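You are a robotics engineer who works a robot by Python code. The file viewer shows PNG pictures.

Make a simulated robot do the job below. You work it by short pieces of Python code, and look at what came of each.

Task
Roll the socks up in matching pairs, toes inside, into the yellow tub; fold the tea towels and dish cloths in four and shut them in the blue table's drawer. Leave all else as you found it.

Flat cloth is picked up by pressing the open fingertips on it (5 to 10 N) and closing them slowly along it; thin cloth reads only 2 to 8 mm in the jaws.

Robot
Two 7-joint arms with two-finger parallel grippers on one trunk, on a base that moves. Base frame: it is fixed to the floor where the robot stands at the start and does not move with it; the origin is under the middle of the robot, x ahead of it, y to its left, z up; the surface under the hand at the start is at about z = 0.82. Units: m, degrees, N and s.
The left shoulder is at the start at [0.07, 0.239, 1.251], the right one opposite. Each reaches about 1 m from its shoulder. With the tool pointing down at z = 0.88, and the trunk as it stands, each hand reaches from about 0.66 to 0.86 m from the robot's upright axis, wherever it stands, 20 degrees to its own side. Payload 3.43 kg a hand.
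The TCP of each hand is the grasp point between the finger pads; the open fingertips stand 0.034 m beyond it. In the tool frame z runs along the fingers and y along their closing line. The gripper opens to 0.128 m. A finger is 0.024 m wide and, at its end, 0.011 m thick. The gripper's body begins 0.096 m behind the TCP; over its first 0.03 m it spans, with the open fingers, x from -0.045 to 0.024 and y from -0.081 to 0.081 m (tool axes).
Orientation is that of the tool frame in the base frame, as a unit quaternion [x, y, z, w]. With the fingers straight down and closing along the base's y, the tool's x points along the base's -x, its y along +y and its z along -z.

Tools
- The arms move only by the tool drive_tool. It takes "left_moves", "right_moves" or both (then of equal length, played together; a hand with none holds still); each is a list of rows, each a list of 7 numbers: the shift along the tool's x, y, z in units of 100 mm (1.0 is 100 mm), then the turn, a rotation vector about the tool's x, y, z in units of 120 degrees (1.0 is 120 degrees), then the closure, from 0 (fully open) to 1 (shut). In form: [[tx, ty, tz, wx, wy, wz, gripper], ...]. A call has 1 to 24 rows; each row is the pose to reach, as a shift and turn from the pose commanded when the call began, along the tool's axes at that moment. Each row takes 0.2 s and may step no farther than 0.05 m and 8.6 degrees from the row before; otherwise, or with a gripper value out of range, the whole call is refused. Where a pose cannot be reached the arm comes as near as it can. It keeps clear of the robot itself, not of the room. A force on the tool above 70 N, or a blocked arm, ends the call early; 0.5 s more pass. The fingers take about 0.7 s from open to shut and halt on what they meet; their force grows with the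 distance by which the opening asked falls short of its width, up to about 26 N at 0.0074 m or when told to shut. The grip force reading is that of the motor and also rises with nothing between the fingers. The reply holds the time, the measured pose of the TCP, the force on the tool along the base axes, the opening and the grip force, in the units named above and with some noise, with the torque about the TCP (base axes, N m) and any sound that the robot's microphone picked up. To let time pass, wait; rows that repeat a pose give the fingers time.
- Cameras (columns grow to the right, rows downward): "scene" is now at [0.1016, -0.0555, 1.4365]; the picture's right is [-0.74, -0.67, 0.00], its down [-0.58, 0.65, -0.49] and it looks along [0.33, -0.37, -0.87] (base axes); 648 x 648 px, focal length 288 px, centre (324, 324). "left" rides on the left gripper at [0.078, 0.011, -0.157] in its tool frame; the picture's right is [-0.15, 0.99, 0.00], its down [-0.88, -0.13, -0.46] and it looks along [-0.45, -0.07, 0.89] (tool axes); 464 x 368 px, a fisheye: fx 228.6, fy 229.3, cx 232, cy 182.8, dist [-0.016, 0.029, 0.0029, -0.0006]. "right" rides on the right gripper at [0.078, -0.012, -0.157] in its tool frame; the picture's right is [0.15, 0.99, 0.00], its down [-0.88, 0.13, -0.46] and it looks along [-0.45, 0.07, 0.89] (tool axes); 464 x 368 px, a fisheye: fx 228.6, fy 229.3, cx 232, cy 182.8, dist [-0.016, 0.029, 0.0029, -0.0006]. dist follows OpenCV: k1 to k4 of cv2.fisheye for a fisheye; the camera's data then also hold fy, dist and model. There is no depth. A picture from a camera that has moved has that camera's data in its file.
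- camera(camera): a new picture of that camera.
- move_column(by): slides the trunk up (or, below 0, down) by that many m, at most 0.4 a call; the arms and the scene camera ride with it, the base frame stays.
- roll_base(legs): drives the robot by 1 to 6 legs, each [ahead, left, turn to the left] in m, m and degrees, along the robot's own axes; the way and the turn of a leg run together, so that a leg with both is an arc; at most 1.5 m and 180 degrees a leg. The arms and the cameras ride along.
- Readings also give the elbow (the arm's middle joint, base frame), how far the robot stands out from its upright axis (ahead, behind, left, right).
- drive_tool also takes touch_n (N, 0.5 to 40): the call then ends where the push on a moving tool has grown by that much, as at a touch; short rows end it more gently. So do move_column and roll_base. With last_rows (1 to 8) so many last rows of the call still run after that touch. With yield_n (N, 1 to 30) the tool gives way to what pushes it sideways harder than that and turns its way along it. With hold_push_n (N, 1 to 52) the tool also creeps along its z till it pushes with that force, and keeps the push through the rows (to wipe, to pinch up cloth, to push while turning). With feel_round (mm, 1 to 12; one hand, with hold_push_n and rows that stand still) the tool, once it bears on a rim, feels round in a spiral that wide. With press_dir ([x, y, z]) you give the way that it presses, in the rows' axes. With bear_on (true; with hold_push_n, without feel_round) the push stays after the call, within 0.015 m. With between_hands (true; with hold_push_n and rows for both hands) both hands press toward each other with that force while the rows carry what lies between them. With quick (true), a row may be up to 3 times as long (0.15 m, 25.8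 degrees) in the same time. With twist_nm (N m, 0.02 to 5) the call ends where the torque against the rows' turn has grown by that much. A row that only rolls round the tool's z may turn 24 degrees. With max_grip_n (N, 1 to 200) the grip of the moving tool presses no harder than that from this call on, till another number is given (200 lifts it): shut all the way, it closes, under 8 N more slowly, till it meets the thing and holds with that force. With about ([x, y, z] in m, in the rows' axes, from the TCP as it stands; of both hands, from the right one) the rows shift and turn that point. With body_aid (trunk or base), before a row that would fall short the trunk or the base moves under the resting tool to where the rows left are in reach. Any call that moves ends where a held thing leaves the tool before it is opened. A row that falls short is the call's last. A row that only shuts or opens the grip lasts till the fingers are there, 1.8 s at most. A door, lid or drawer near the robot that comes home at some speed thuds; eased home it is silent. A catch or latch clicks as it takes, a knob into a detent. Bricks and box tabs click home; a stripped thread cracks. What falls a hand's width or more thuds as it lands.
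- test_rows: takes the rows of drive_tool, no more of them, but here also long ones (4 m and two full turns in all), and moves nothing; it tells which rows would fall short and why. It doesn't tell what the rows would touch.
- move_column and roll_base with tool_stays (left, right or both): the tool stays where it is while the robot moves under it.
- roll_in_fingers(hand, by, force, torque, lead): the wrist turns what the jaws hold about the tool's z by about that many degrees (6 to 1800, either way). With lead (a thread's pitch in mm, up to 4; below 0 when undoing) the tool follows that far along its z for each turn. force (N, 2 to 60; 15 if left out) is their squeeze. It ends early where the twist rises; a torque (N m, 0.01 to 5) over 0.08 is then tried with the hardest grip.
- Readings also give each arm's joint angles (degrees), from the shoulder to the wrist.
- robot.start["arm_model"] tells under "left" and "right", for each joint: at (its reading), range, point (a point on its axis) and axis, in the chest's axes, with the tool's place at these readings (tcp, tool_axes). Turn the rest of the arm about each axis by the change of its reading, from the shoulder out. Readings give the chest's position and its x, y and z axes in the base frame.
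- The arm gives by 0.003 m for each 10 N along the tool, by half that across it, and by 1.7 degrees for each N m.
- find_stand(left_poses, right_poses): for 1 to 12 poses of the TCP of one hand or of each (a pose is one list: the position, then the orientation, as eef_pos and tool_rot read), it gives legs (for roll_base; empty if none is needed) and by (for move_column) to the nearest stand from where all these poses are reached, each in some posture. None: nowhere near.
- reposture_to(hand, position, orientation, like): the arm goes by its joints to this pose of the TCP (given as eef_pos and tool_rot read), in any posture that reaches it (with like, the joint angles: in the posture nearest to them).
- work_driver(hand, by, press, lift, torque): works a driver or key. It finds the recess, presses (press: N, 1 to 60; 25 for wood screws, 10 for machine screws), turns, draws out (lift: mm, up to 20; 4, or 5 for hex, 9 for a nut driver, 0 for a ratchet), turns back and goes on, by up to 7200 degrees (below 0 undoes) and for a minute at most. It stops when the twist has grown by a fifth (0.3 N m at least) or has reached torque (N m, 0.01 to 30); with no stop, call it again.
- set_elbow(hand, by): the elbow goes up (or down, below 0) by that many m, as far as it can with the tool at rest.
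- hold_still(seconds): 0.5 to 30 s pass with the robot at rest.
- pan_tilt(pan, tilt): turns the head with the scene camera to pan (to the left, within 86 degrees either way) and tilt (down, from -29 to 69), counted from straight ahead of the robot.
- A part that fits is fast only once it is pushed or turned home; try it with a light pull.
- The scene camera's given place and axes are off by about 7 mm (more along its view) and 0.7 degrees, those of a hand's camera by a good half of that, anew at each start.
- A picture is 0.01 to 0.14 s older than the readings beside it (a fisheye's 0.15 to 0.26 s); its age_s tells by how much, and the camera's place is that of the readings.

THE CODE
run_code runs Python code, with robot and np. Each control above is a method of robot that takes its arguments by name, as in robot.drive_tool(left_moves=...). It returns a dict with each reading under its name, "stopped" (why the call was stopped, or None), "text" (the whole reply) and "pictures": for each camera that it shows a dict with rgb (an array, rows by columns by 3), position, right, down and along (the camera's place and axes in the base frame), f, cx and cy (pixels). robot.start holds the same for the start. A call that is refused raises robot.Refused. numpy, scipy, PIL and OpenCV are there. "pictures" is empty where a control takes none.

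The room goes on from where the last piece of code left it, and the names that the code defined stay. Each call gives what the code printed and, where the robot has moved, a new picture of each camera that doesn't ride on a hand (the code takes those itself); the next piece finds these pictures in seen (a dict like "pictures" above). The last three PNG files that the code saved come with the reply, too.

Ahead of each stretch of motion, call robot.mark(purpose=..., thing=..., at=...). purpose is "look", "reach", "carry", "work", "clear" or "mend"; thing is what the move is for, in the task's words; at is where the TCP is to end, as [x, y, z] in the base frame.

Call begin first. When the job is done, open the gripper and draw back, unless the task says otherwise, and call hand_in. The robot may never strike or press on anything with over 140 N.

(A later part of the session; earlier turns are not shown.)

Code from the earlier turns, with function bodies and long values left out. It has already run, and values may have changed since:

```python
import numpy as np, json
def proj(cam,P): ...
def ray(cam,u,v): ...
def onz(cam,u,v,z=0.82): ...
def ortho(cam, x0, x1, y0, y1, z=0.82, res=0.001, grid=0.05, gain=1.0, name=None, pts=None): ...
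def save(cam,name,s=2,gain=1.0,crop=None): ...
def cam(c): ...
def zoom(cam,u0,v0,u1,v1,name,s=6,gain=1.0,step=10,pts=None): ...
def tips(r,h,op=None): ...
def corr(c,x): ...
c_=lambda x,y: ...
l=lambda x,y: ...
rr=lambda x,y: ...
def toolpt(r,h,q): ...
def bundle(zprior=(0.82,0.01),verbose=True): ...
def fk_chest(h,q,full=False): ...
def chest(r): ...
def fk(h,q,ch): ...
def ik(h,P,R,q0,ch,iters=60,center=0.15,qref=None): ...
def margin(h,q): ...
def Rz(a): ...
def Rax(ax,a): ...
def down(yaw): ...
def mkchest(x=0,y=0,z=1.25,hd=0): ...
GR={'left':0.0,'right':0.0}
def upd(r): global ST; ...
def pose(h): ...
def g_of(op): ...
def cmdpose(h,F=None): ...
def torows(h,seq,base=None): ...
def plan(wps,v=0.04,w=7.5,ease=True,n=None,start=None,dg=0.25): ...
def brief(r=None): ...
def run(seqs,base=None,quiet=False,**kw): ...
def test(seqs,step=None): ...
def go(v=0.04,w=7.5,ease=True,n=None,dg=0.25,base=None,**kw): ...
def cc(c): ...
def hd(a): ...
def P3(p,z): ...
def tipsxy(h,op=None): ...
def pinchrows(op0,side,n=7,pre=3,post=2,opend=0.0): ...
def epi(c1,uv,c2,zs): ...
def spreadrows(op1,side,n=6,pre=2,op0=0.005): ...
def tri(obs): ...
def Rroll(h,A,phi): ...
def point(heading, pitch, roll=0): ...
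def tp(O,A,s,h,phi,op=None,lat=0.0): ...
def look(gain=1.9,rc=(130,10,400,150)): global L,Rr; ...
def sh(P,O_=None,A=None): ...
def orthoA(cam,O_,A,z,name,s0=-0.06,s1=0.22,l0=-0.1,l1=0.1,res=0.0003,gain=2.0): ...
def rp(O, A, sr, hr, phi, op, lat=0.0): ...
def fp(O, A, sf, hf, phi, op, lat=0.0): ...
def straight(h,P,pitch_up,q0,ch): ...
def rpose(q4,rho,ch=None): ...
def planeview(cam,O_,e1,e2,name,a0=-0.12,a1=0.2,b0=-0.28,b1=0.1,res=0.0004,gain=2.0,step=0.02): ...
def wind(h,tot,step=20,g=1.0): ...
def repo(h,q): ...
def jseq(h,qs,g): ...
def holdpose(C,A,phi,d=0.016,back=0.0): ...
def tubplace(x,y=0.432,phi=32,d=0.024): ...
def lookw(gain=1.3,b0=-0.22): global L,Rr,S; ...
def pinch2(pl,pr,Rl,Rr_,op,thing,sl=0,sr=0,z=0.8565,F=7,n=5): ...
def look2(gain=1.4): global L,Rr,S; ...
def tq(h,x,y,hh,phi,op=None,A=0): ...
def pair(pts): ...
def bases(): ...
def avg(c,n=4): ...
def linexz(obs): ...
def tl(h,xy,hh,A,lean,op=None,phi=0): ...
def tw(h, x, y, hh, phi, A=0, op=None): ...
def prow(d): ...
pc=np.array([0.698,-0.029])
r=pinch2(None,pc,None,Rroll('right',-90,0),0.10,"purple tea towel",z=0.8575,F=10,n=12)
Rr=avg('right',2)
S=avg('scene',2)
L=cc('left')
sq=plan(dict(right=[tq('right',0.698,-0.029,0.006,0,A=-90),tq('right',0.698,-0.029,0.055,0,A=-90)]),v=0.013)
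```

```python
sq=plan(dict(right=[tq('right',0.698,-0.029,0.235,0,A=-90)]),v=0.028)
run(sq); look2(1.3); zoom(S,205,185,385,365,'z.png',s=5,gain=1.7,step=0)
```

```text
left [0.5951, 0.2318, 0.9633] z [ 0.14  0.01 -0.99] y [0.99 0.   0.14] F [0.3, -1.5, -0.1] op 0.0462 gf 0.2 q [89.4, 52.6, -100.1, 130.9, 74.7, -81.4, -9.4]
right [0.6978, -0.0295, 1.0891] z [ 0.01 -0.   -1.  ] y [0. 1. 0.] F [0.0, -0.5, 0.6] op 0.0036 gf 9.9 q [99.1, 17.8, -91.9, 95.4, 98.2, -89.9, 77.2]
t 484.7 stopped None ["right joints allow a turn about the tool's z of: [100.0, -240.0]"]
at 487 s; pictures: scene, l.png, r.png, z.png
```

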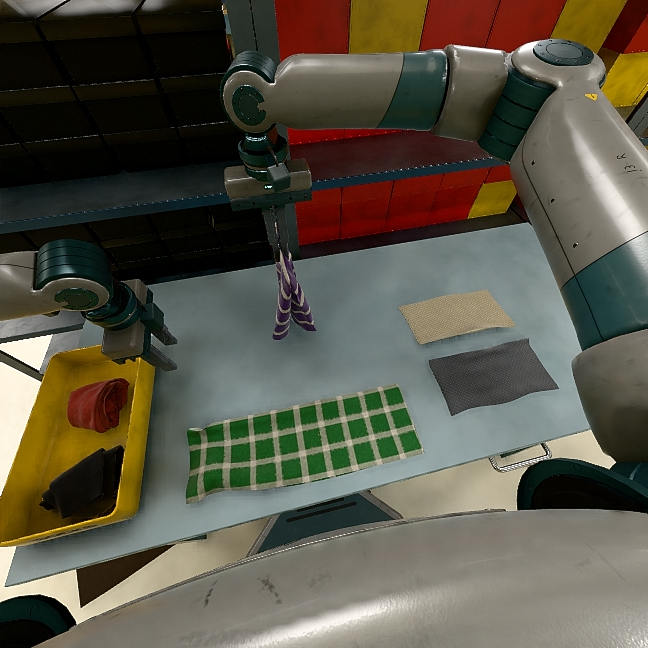

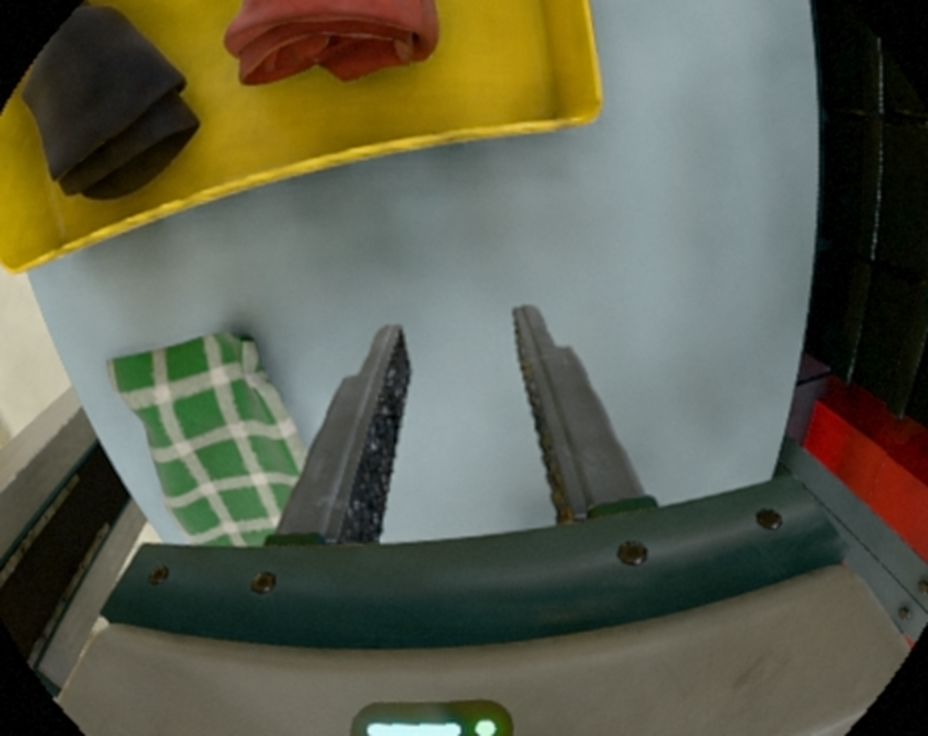

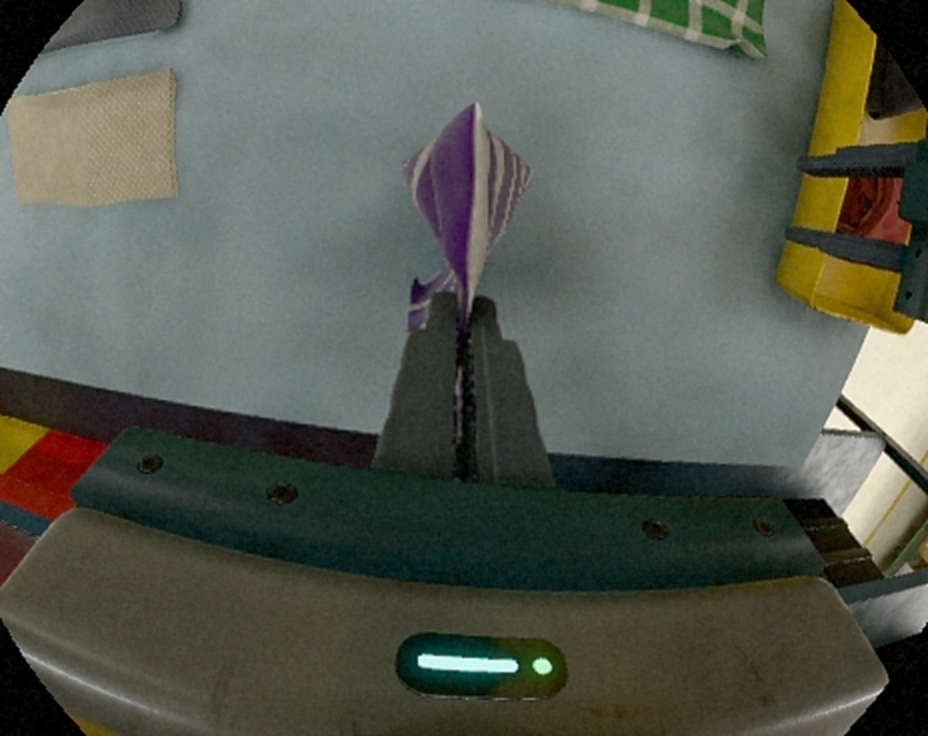

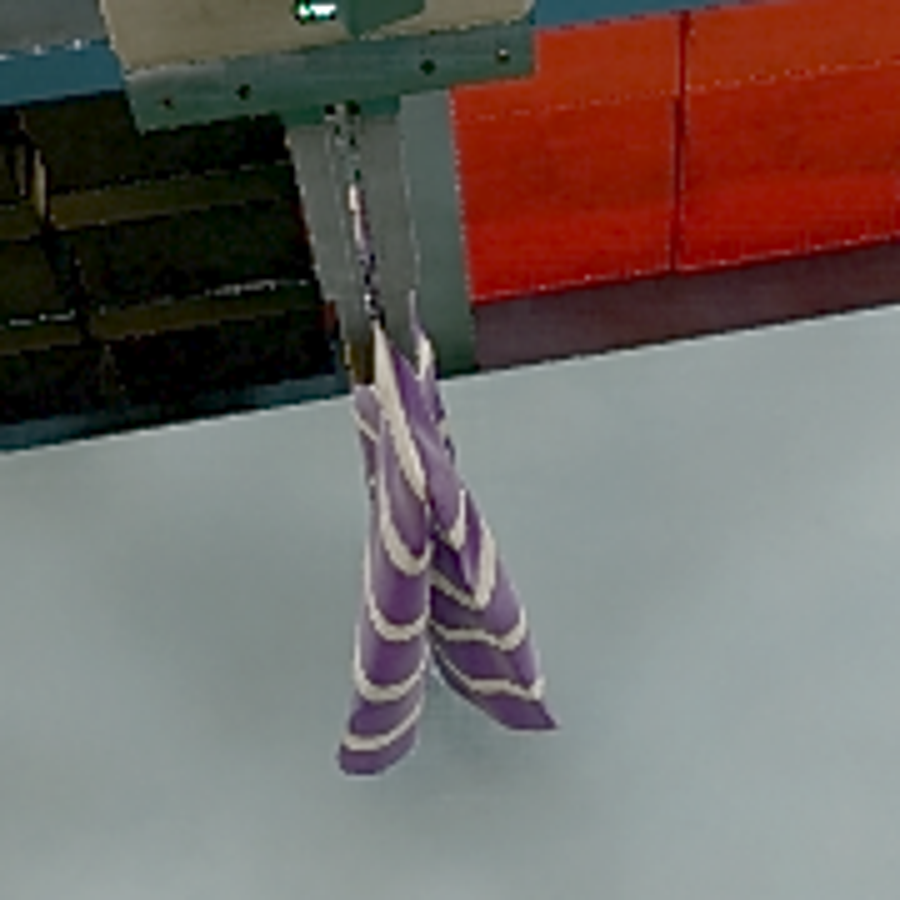

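```python
sq=plan(dict(right=[tq('right',0.64,-0.33,0.27,0,A=-90)],left=[tq('left',0.585,-0.03,0.11,-30,0.036)]),v=0.035)
r=test(sq)
if 'fall short' not in r['text']:
    robot.mark(purpose="carry", thing="purple tea towel", at=[0.255,-0.775,1.125])
    run(sq,quiet=True)
    r=upd(robot.roll_base(legs=[[-0.38,-0.447,0.5]])); brief(); print(r['robot x, y, heading'])
    look2(1.3); save(S,'s.png')
```

```text
10 rows: every row is in reach
left [0.1841, -0.4781, 0.9598] z [ 0.5   0.01 -0.86] y [0.86 0.01 0.51] F [1.3, -3.4, 0.5] op 0.0372 gf 0.0 q [84.5, 9.5, -102.0, 131.3, 51.9, -100.9, 32.3]
right [0.2621, -0.7768, 1.1244] z [-0.  0. -1.] y [-0.02  1.    0.  ] F [-0.7, 0.0, 0.8] op 0.0036 gf 9.1 q [102.9, 56.5, -89.8, 112.8, 100.9, -97.2, 56.2]
t 494.2 stopped None []
[-0.2818, -0.4611, 0.1]
at 497 s; pictures: scene, l.png, r.png, s.png
```

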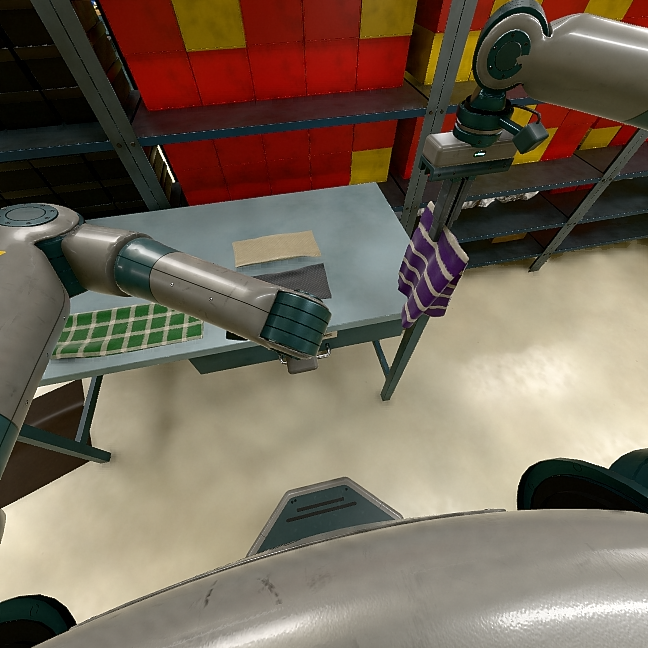

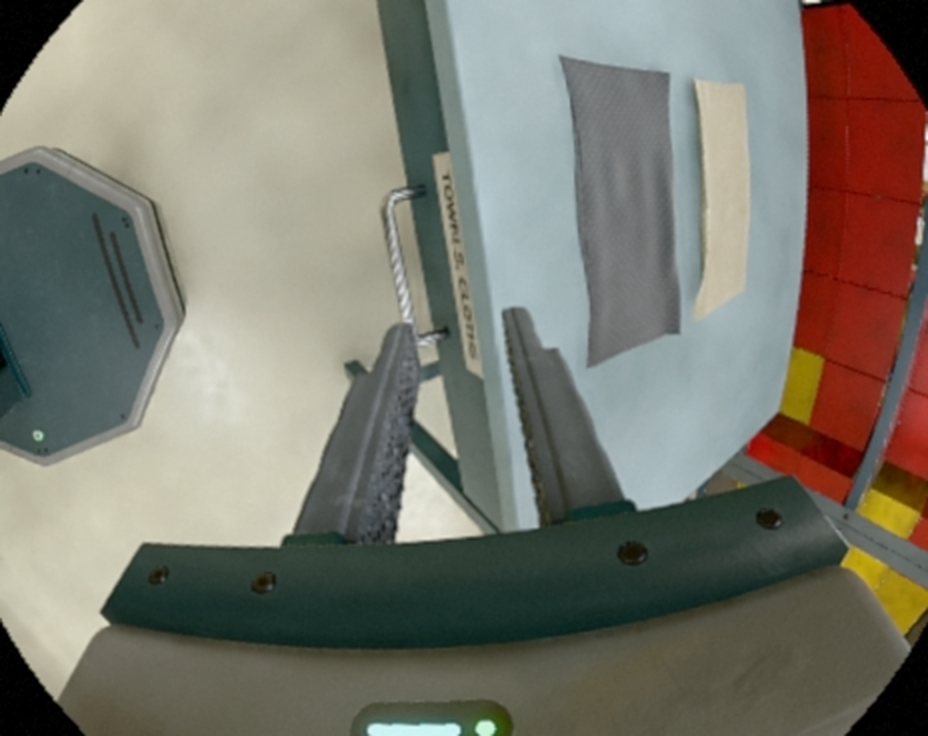

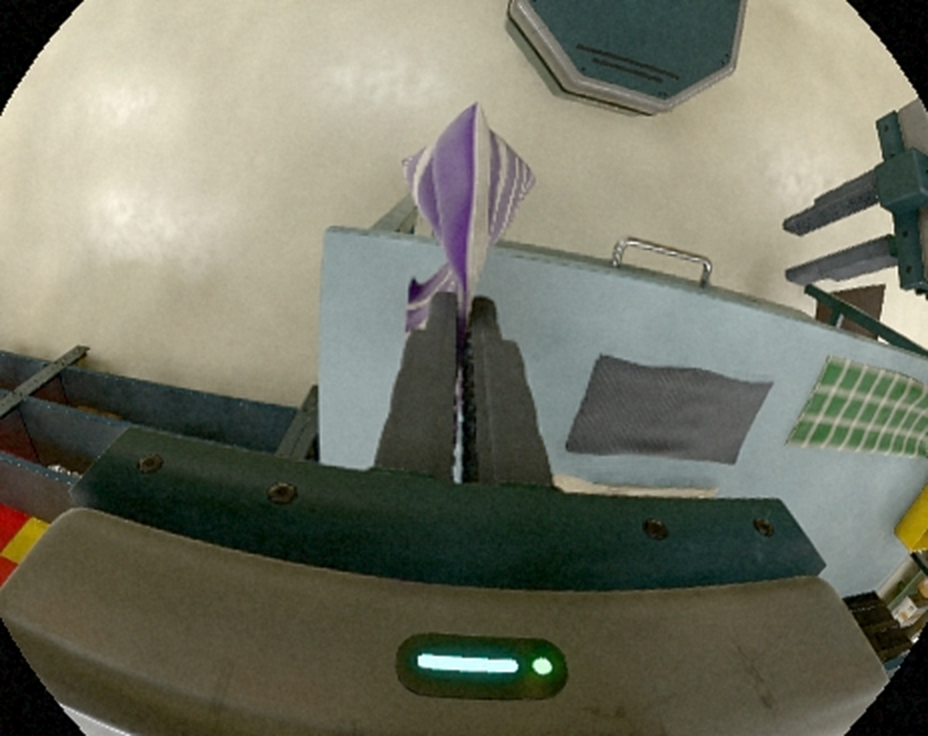

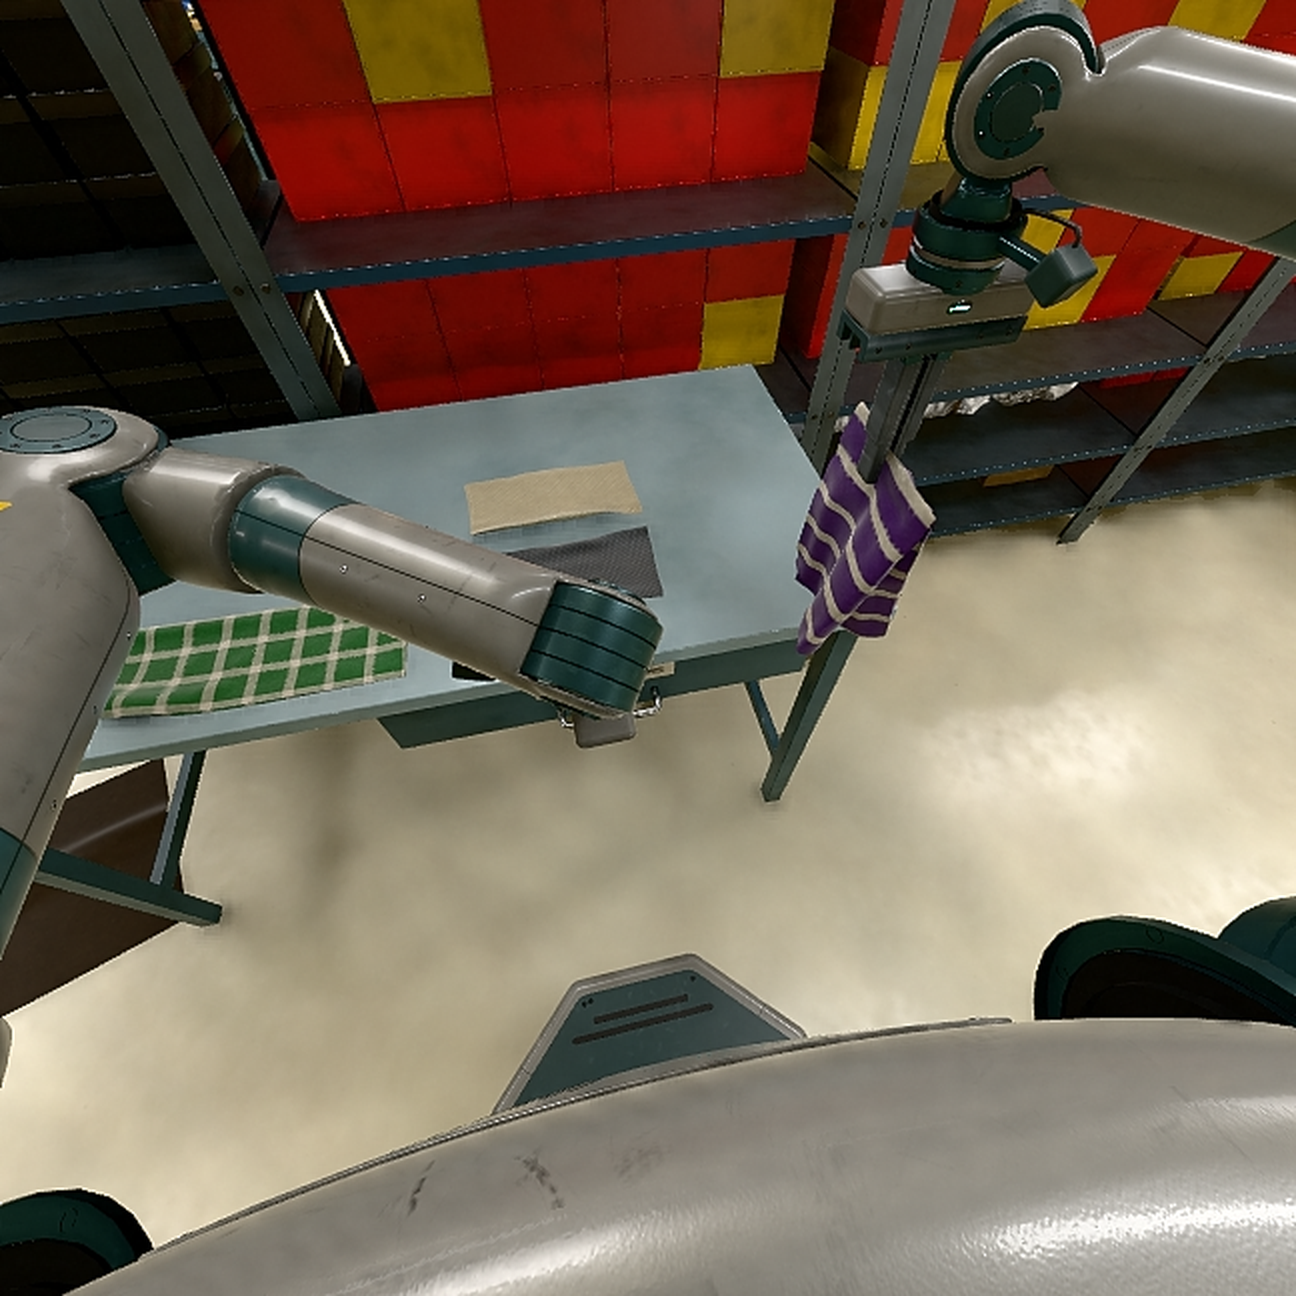

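```python
L=avg('left',2); Rr=avg('right',2)
zoom(L,180,70,250,190,'z.png',s=8,gain=1.3,step=10); zoom(Rr,295,105,370,155,'z1.png',s=12,gain=1.3,step=10)
print(np.round(proj(L,np.array([[0.259,-0.432,0.714],[0.259,-0.564,0.714],[0.298,-0.4287,0.711],[0.298,-0.57,0.711]])),1))
print(np.round(proj(Rr,np.array([[0.259,-0.432,0.714],[0.259,-0.564,0.714],[0.298,-0.4287,0.711],[0.298,-0.57,0.711]])),1))
```

```text
[[194.6 101.3]
 [207.6 170.1]
 [213.5  95.3]
 [225.1 166.3]]
[[353.6 129.3]
 [312.2 118. ]
 [350.  142.2]
 [306.  131.3]]
at 497 s; pictures: z.png, z1.png
```

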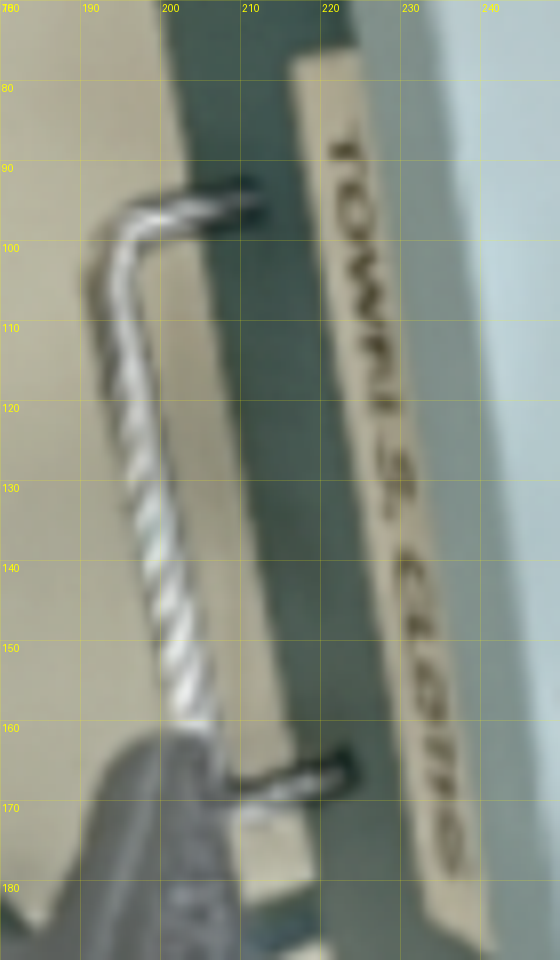

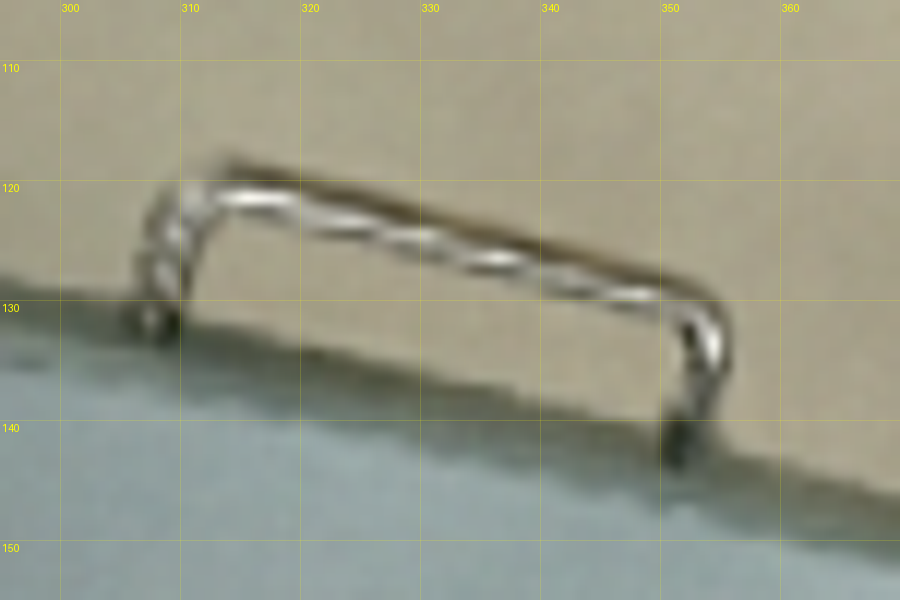

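```python
print('bar',linexz([(L,(198,135)),(Rr,(333,124.8))]))
print('postL',tri([(L,(211.5,95)),(Rr,(351.3,141.7))]),'postR',tri([(L,(223.3,166.3)),(Rr,(307.8,131.8))]))
print('bendL',tri([(L,(194.8,99.5)),(Rr,(353,131))]))
bar=np.array([0.259,-0.497,0.716])
def hp(dx=0,back=0.0,phi=-30,op=None,y=None):
    R=Rroll('left',0,phi); p=bar+np.array([dx,0,0])-(0.012+back)*R[:,2]
    if y is not None: p[1]=y
    return (p,R,op)
sq=plan(dict(left=[hp(back=0.07,op=0.03),hp(op=0.03),hp(-0.15,op=0.03),hp(-0.36,op=0.03)]),v=0.035); r=test(sq)
```

```text
bar [0.26765557 0.6746937 ]
postL (array([ 0.29431378, -0.42691352,  0.71309944]), [array([ 0.5, -0.3]), array([-0.1, -0.4])]) postR (array([ 0.29535667, -0.56693642,  0.71408509]), [array([ 1.1, -0.6]), array([-0.1, -0.9])])
bendL (array([ 0.26370643, -0.4290775 ,  0.70769391]), [array([ 0.7, -0.4]), array([-0.1, -0.5])])
19 rows: every row is in reach
at 497 s; pictures: scene
```

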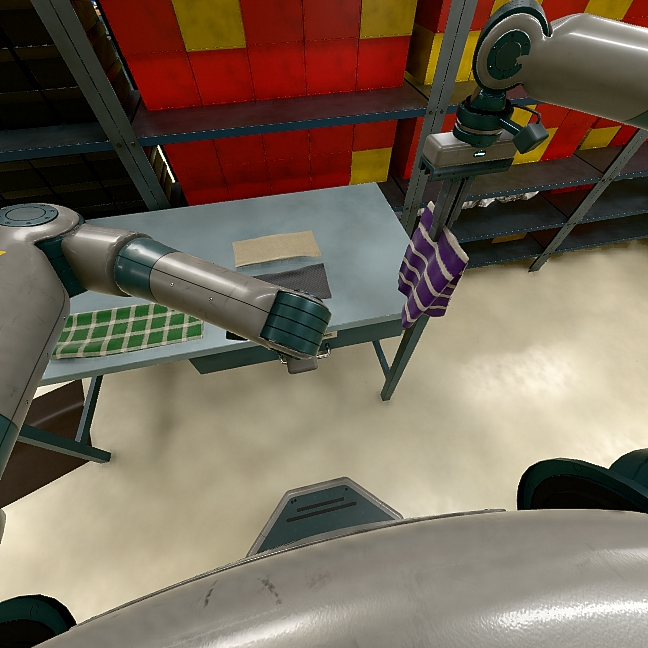

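```python
bar=np.array([0.259,-0.49,0.7135])
def hp(dx=0,back=0.0,phi=-27,op=None):
    R=Rroll('left',0,phi); return (bar+np.array([dx,0,0])-(0.015+back)*R[:,2],R,op)
sq=plan(dict(left=[hp(back=0.13,op=0.03),hp(back=0.045,op=0.028)]),v=0.035); r=test(sq)
if 'fall short' not in r['text']:
    robot.mark(purpose="reach", thing="drawer handle", at=[float(a) for a in hp()[0]])
    run(sq); L2=avg('left',2)
    P=np.array([[0.259,y,0.7135] for y in (-0.435,-0.46,-0.49,-0.52,-0.56)]+[[0.295,-0.427,0.7135],[0.295,-0.567,0.7135]])
    zoom(L2,170,40,300,240,'z.png',s=5,gain=1.3,step=10,pts=proj(L2,P))
```

```text
7 rows: every row is in reach
left [0.2316, -0.4899, 0.7669] z [ 0.45 -0.   -0.89] y [0.89 0.   0.45] F [1.2, -3.3, 0.0] op 0.03 gf 0.1 q [70.6, 9.3, -114.5, 108.3, 35.6, -81.3, 24.0]
right [0.2627, -0.7763, 1.1243] z [-0.  0. -1.] y [-0.02  1.    0.  ] F [-0.9, 0.3, -0.1] op 0.0036 gf 9.7 q [102.9, 56.4, -89.7, 112.8, 100.9, -97.3, 56.2]
t 499.0 stopped None ["left joints allow a turn about the tool's z of: [220.0, -220.0]"]
at 499 s; pictures: scene, z.png
```

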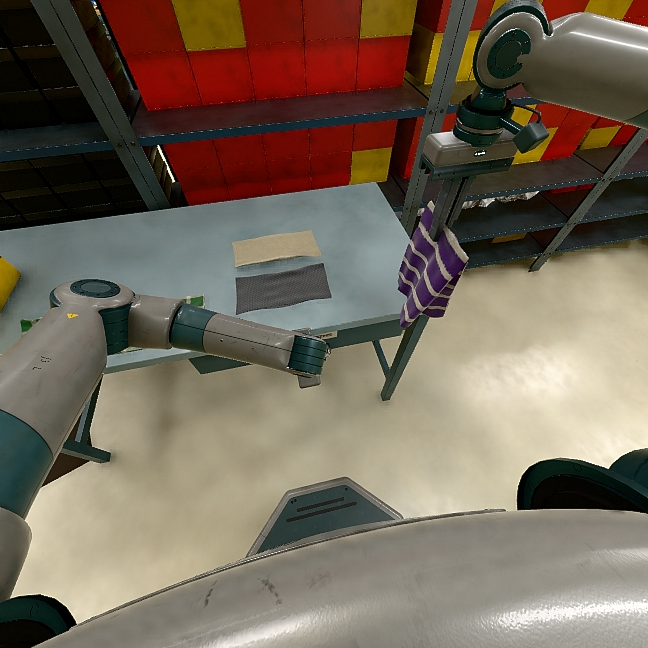

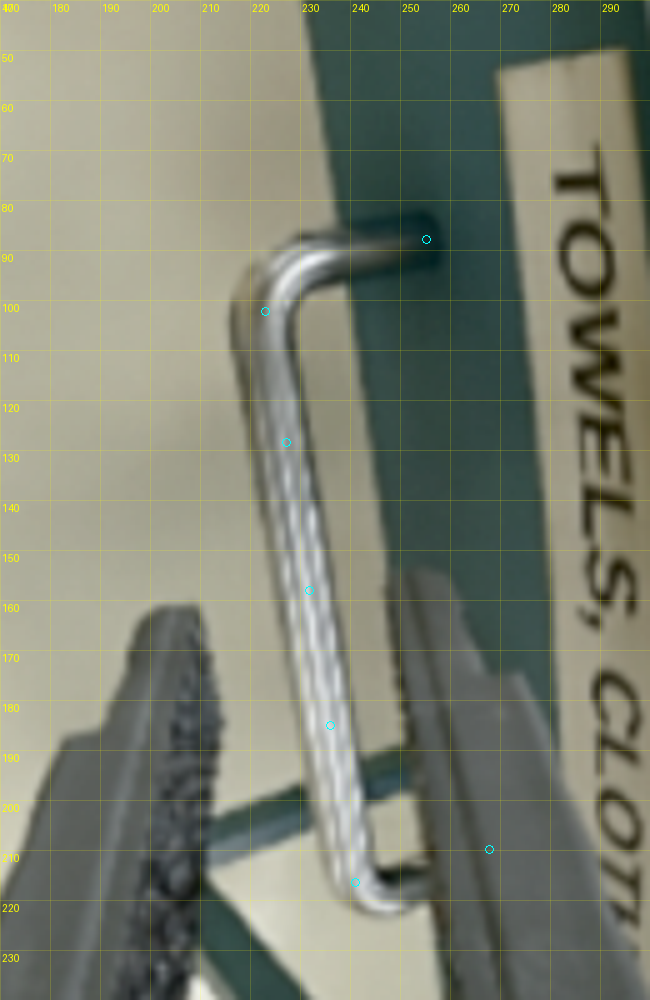

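```python
r=run(plan(dict(left=[hp(op=0.028)]),v=0.018),quiet=True); print(r['stopped'],r['left_ft_force'])
if not r['stopped'] and np.linalg.norm(r['left_ft_force'])<9:
    r=upd(robot.drive_tool(left_moves=[[0,0,0,0,0,0,1.0]])); GR['left']=1.; brief()
    if 0.006<r['left_opening']<0.016:
        robot.mark(purpose="work", thing="drawer", at=[float(a) for a in hp(-0.33)[0]])
        p0,R0=pose('left')
        r=run(plan(dict(left=[(p0+np.array([-0.025,0,0]),R0,None)]),v=0.008,ease=False),touch_n=30)
        if not r['stopped']:
            r=run(plan(dict(left=[(p0+np.array([-0.20,0,0]),R0,None)]),v=0.022))
look2(1.3); save(S,'s.png')
```

```text
None [0.7, -3.2, -0.2]
left [0.253, -0.4899, 0.7269] z [ 0.45 -0.   -0.89] y [0.89 0.01 0.45] F [1.7, -4.0, 0.5] op 0.0117 gf 26.1 q [67.6, 8.9, -115.3, 100.8, 33.4, -76.1, 21.4]
right [0.2629, -0.7762, 1.1242] z [-0.  0. -1.] y [-0.02  1.    0.  ] F [-0.8, 0.3, 0.0] op 0.0036 gf 9.4 q [102.9, 56.4, -89.7, 112.8, 100.9, -97.2, 56.2]
t 500.8 stopped None ['left_mean force: [0.97, -3.55, 0.58]', 'right_mean force: [-0.81, 0.32, 0.03]', "left joints allow a turn about the tool's z of: [220.0, -220.0]"]
left [0.2287, -0.49, 0.7269] z [ 0.46 -0.   -0.89] y [0.89 0.01 0.46] F [3.6, -5.0, 0.5] op 0.0117 gf 25.8 q [66.4, 8.9, -115.7, 104.1, 31.6, -79.2, 24.0]
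right [0.2628, -0.7764, 1.1243] z [-0.  0. -1.] y [-0.02  1.    0.  ] F [-0.7, 0.3, 0.0] op 0.0036 gf 9.4 q [102.9, 56.4, -89.7, 112.8, 100.9, -97.3, 56.3]
t 502.3 stopped None ["left joints allow a turn about the tool's z of: [220.0, -220.0]"]
left [0.0533, -0.4908, 0.7271] z [ 0.46 -0.01 -0.89] y [0.89 0.01 0.46] F [5.0, -11.4, 0.2] op 0.0117 gf 25.8 q [56.4, 3.8, -122.3, 121.1, 22.4, -100.3, 40.0]
right [0.2631, -0.7765, 1.124] z [-0.  0. -1.] y [-0.02  1.    0.  ] F [-0.6, 0.4, 0.5] op 0.0036 gf 9.4 q [102.9, 56.3, -89.8, 112.7, 100.9, -97.2, 56.3]
t 504.7 stopped None ["left joints allow a turn about the tool's z of: [240.0, -220.0]"]
at 505 s; pictures: scene, l.png, r.png, s.png
```

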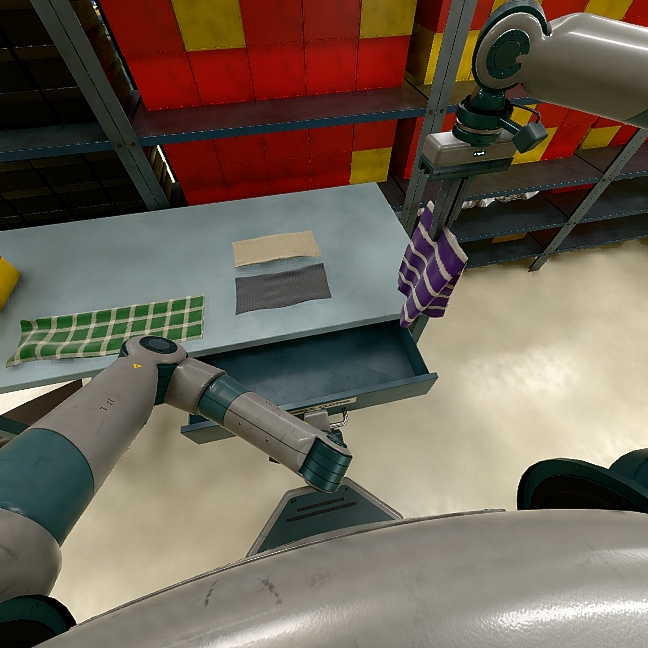

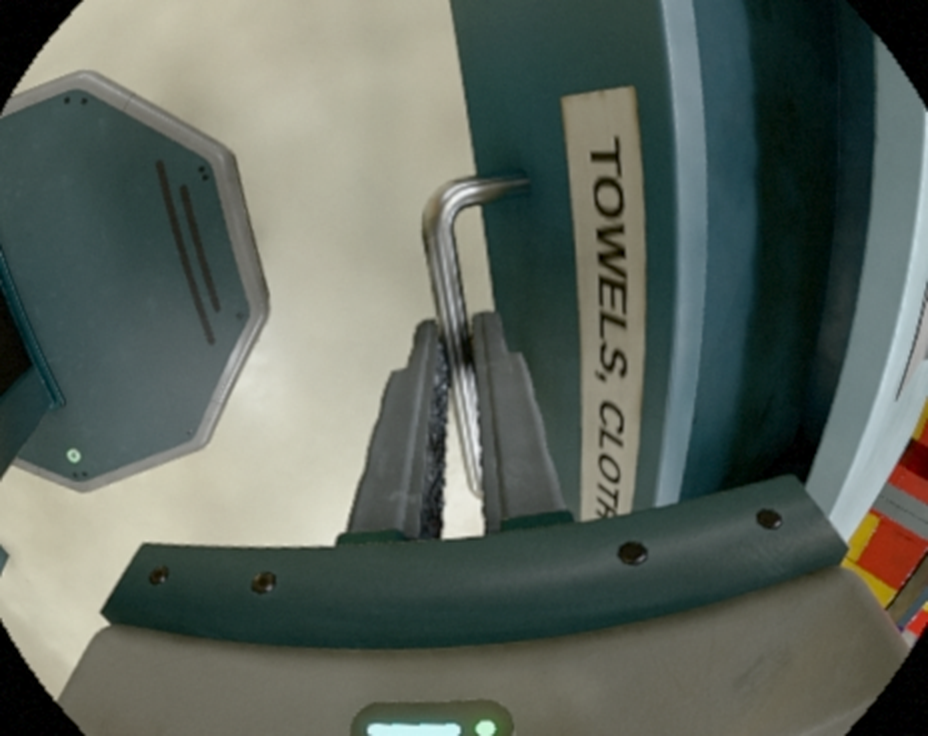

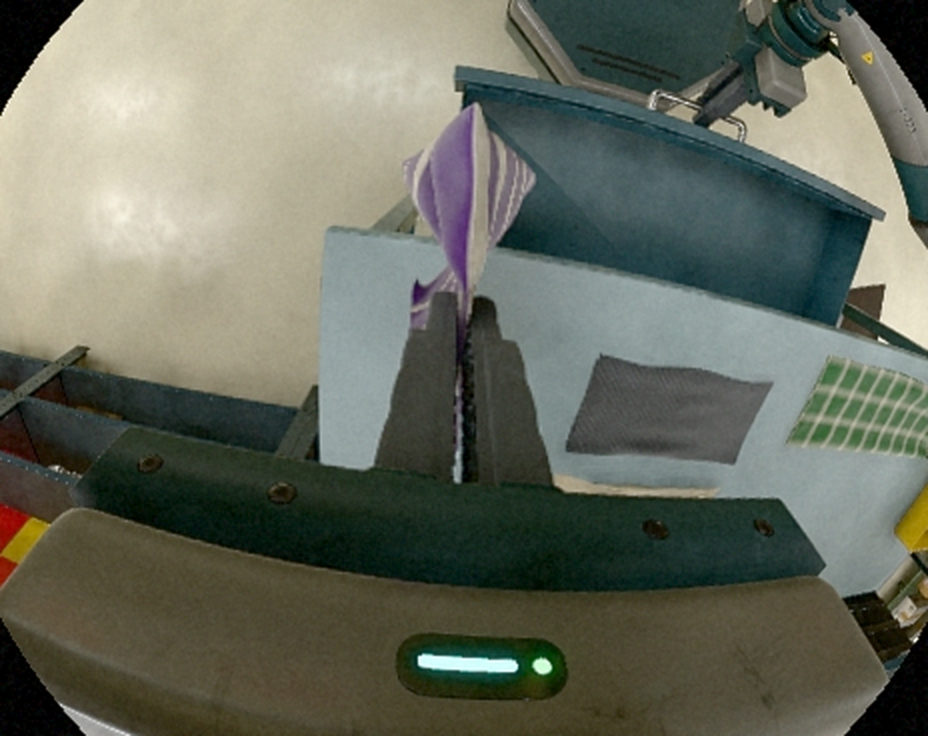

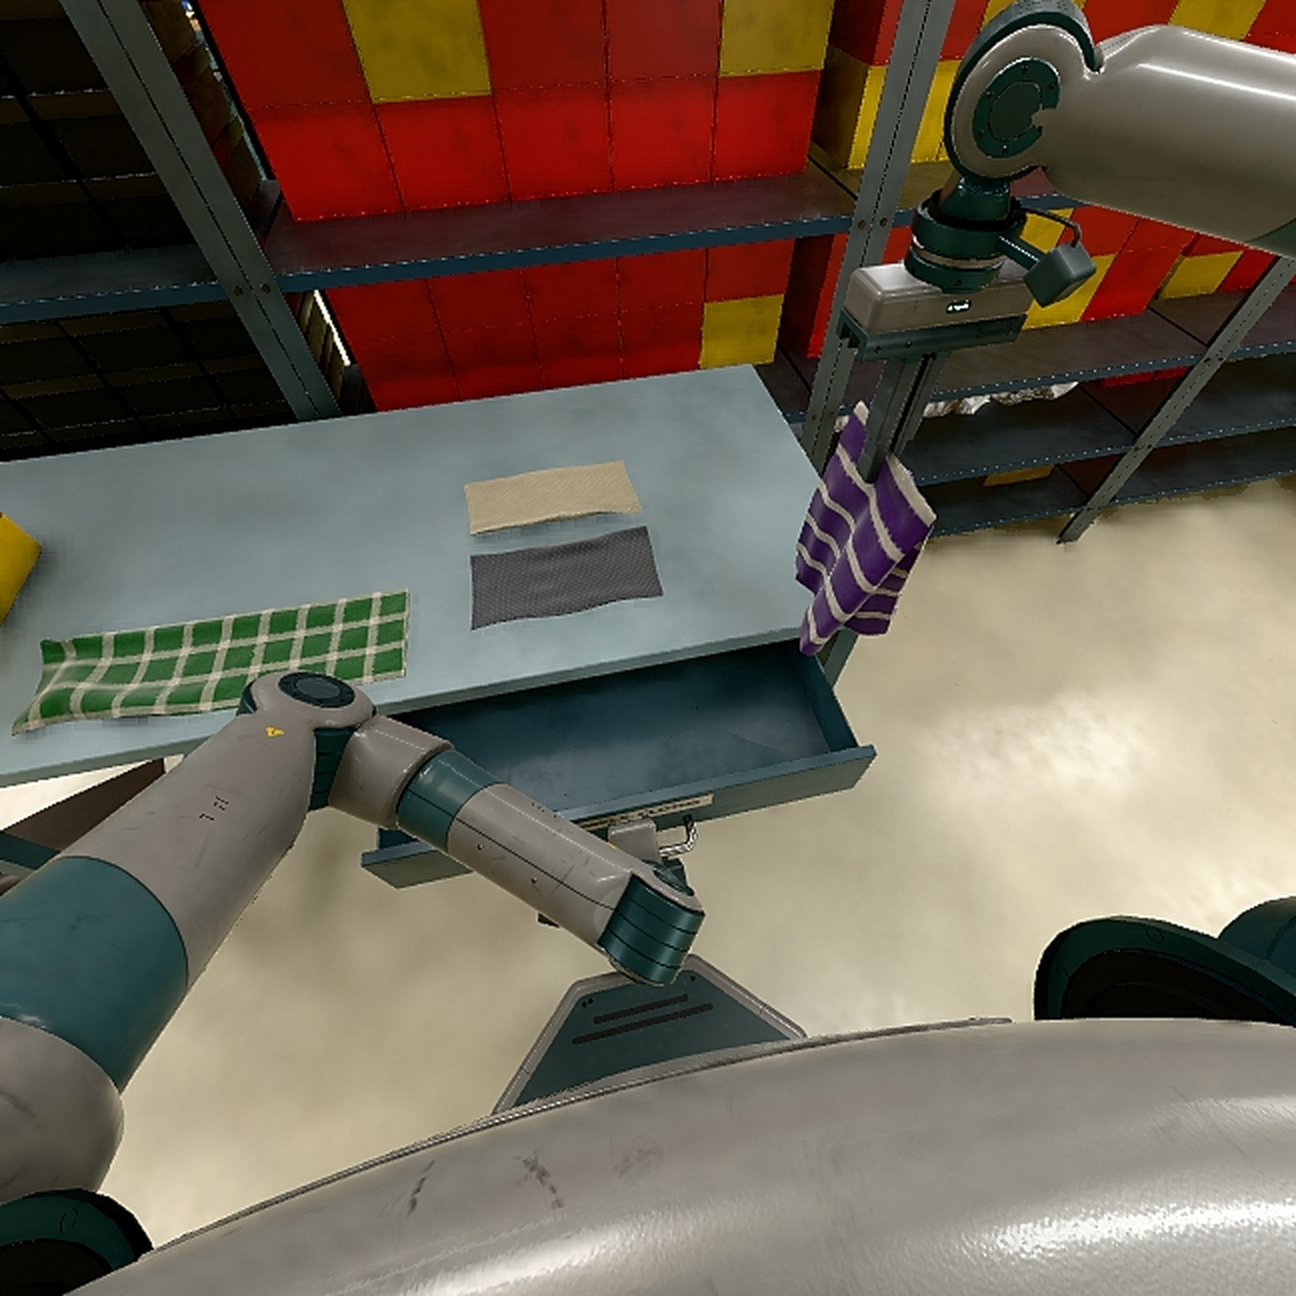

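```python
p1_,R1_=pose('left')
sq=plan(dict(left=[(p1_+np.array([-0.02,-0.0015,0]),R1_,None),(p1_+np.array([-0.175,-0.003,0]),R1_,None)]),v=0.012,ease=False)
r=test(sq)
if 'fall short' not in r['text']:
    r=run(sq,touch_n=12)
look2(1.3); save(S,'s.png')
```

```text
15 rows: every row is in reach
left [-0.1069, -0.4916, 0.7272] z [ 0.46 -0.01 -0.89] y [0.89 0.01 0.46] F [5.4, -10.1, 0.2] op 0.0117 gf 26.2 q [48.1, -12.4, -138.3, 125.7, 24.6, -115.0, 63.8]
right [0.2615, -0.7762, 1.1249] z [-0.  0. -1.] y [-0.02  1.    0.  ] F [-0.7, 0.1, 0.5] op 0.0036 gf 9.7 q [102.9, 56.3, -89.8, 112.8, 100.8, -97.2, 56.3]
t 512.2 stopped stopped in row 15 (left hand): the force on the tool changed by as much as was asked; the commanded pose now lies on the row's line, as far along as the tool got ["left joints allow a turn about the tool's z of: [30.0, -110.0]", "stopped in row 15 (left hand): the force on the tool changed by as much as was asked; the commanded pose now lies on the row's line, as far along as the tool got"]
at 513 s; pictures: scene, l.png, r.png, s.png
```

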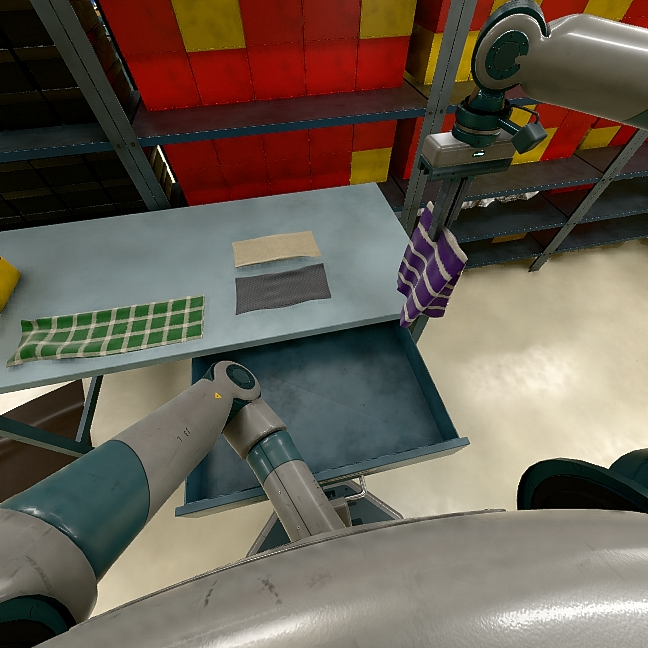

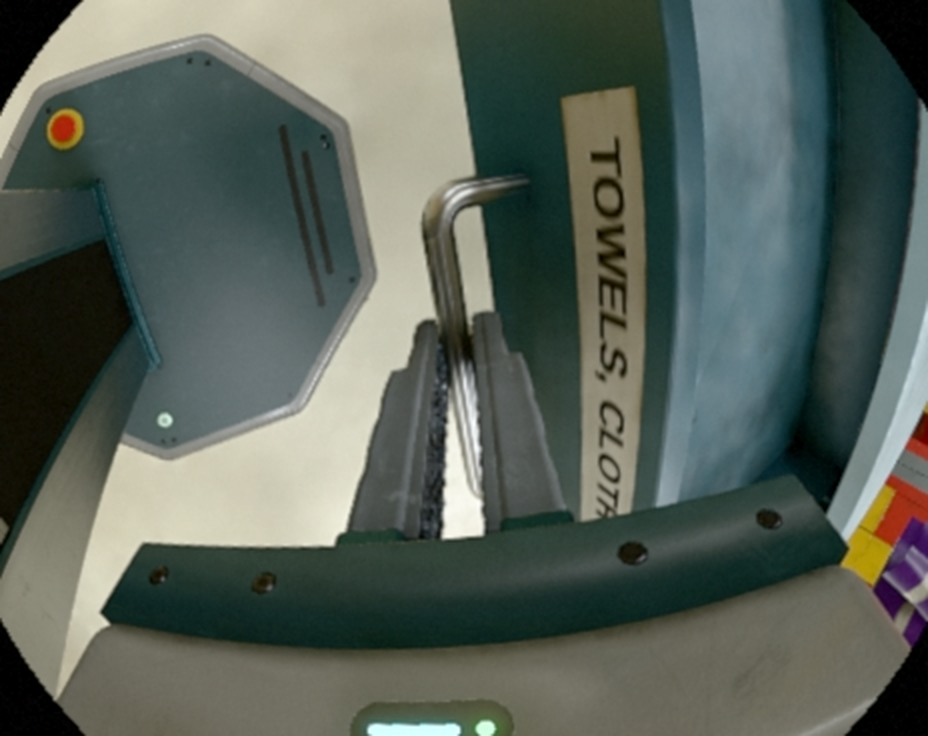

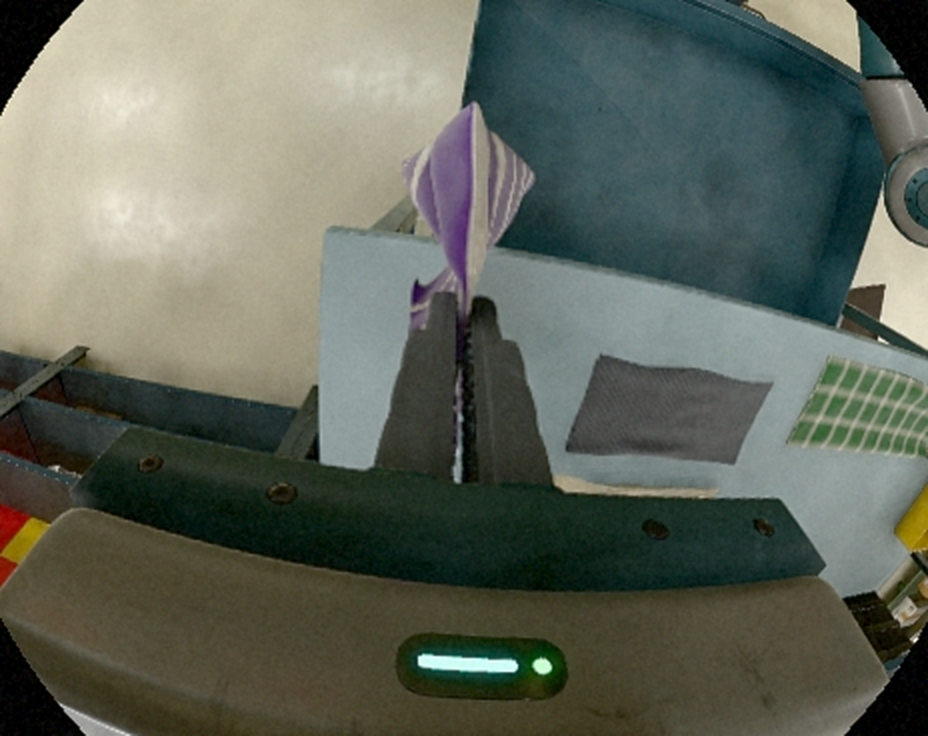

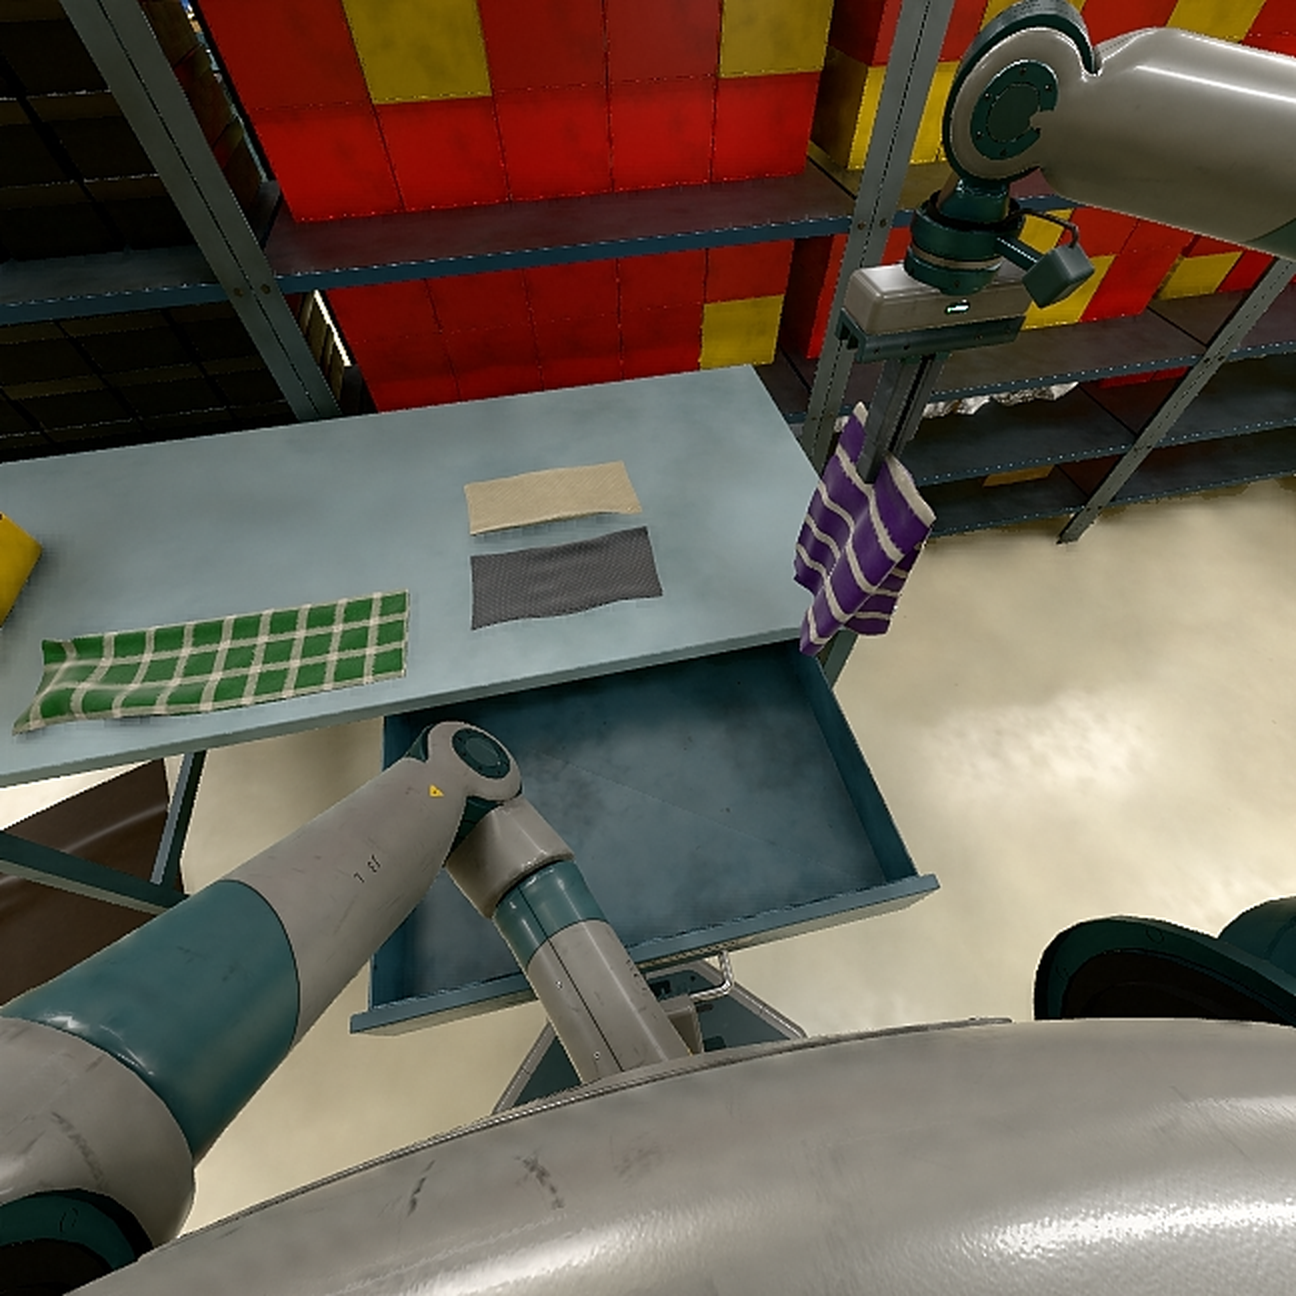

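```python
S=avg('scene',3); Rr=avg('right',3); L=avg('left',3)
zoom(S,380,310,480,470,'z.png',s=7,gain=2.0,step=10); zoom(S,165,345,255,525,'z1.png',s=6,gain=2.0,step=10); zoom(Rr,220,0,464,175,'z2.png',s=5,gain=2.0,step=10)
```

```text
at 513 s; pictures: z.png, z1.png, z2.png
```

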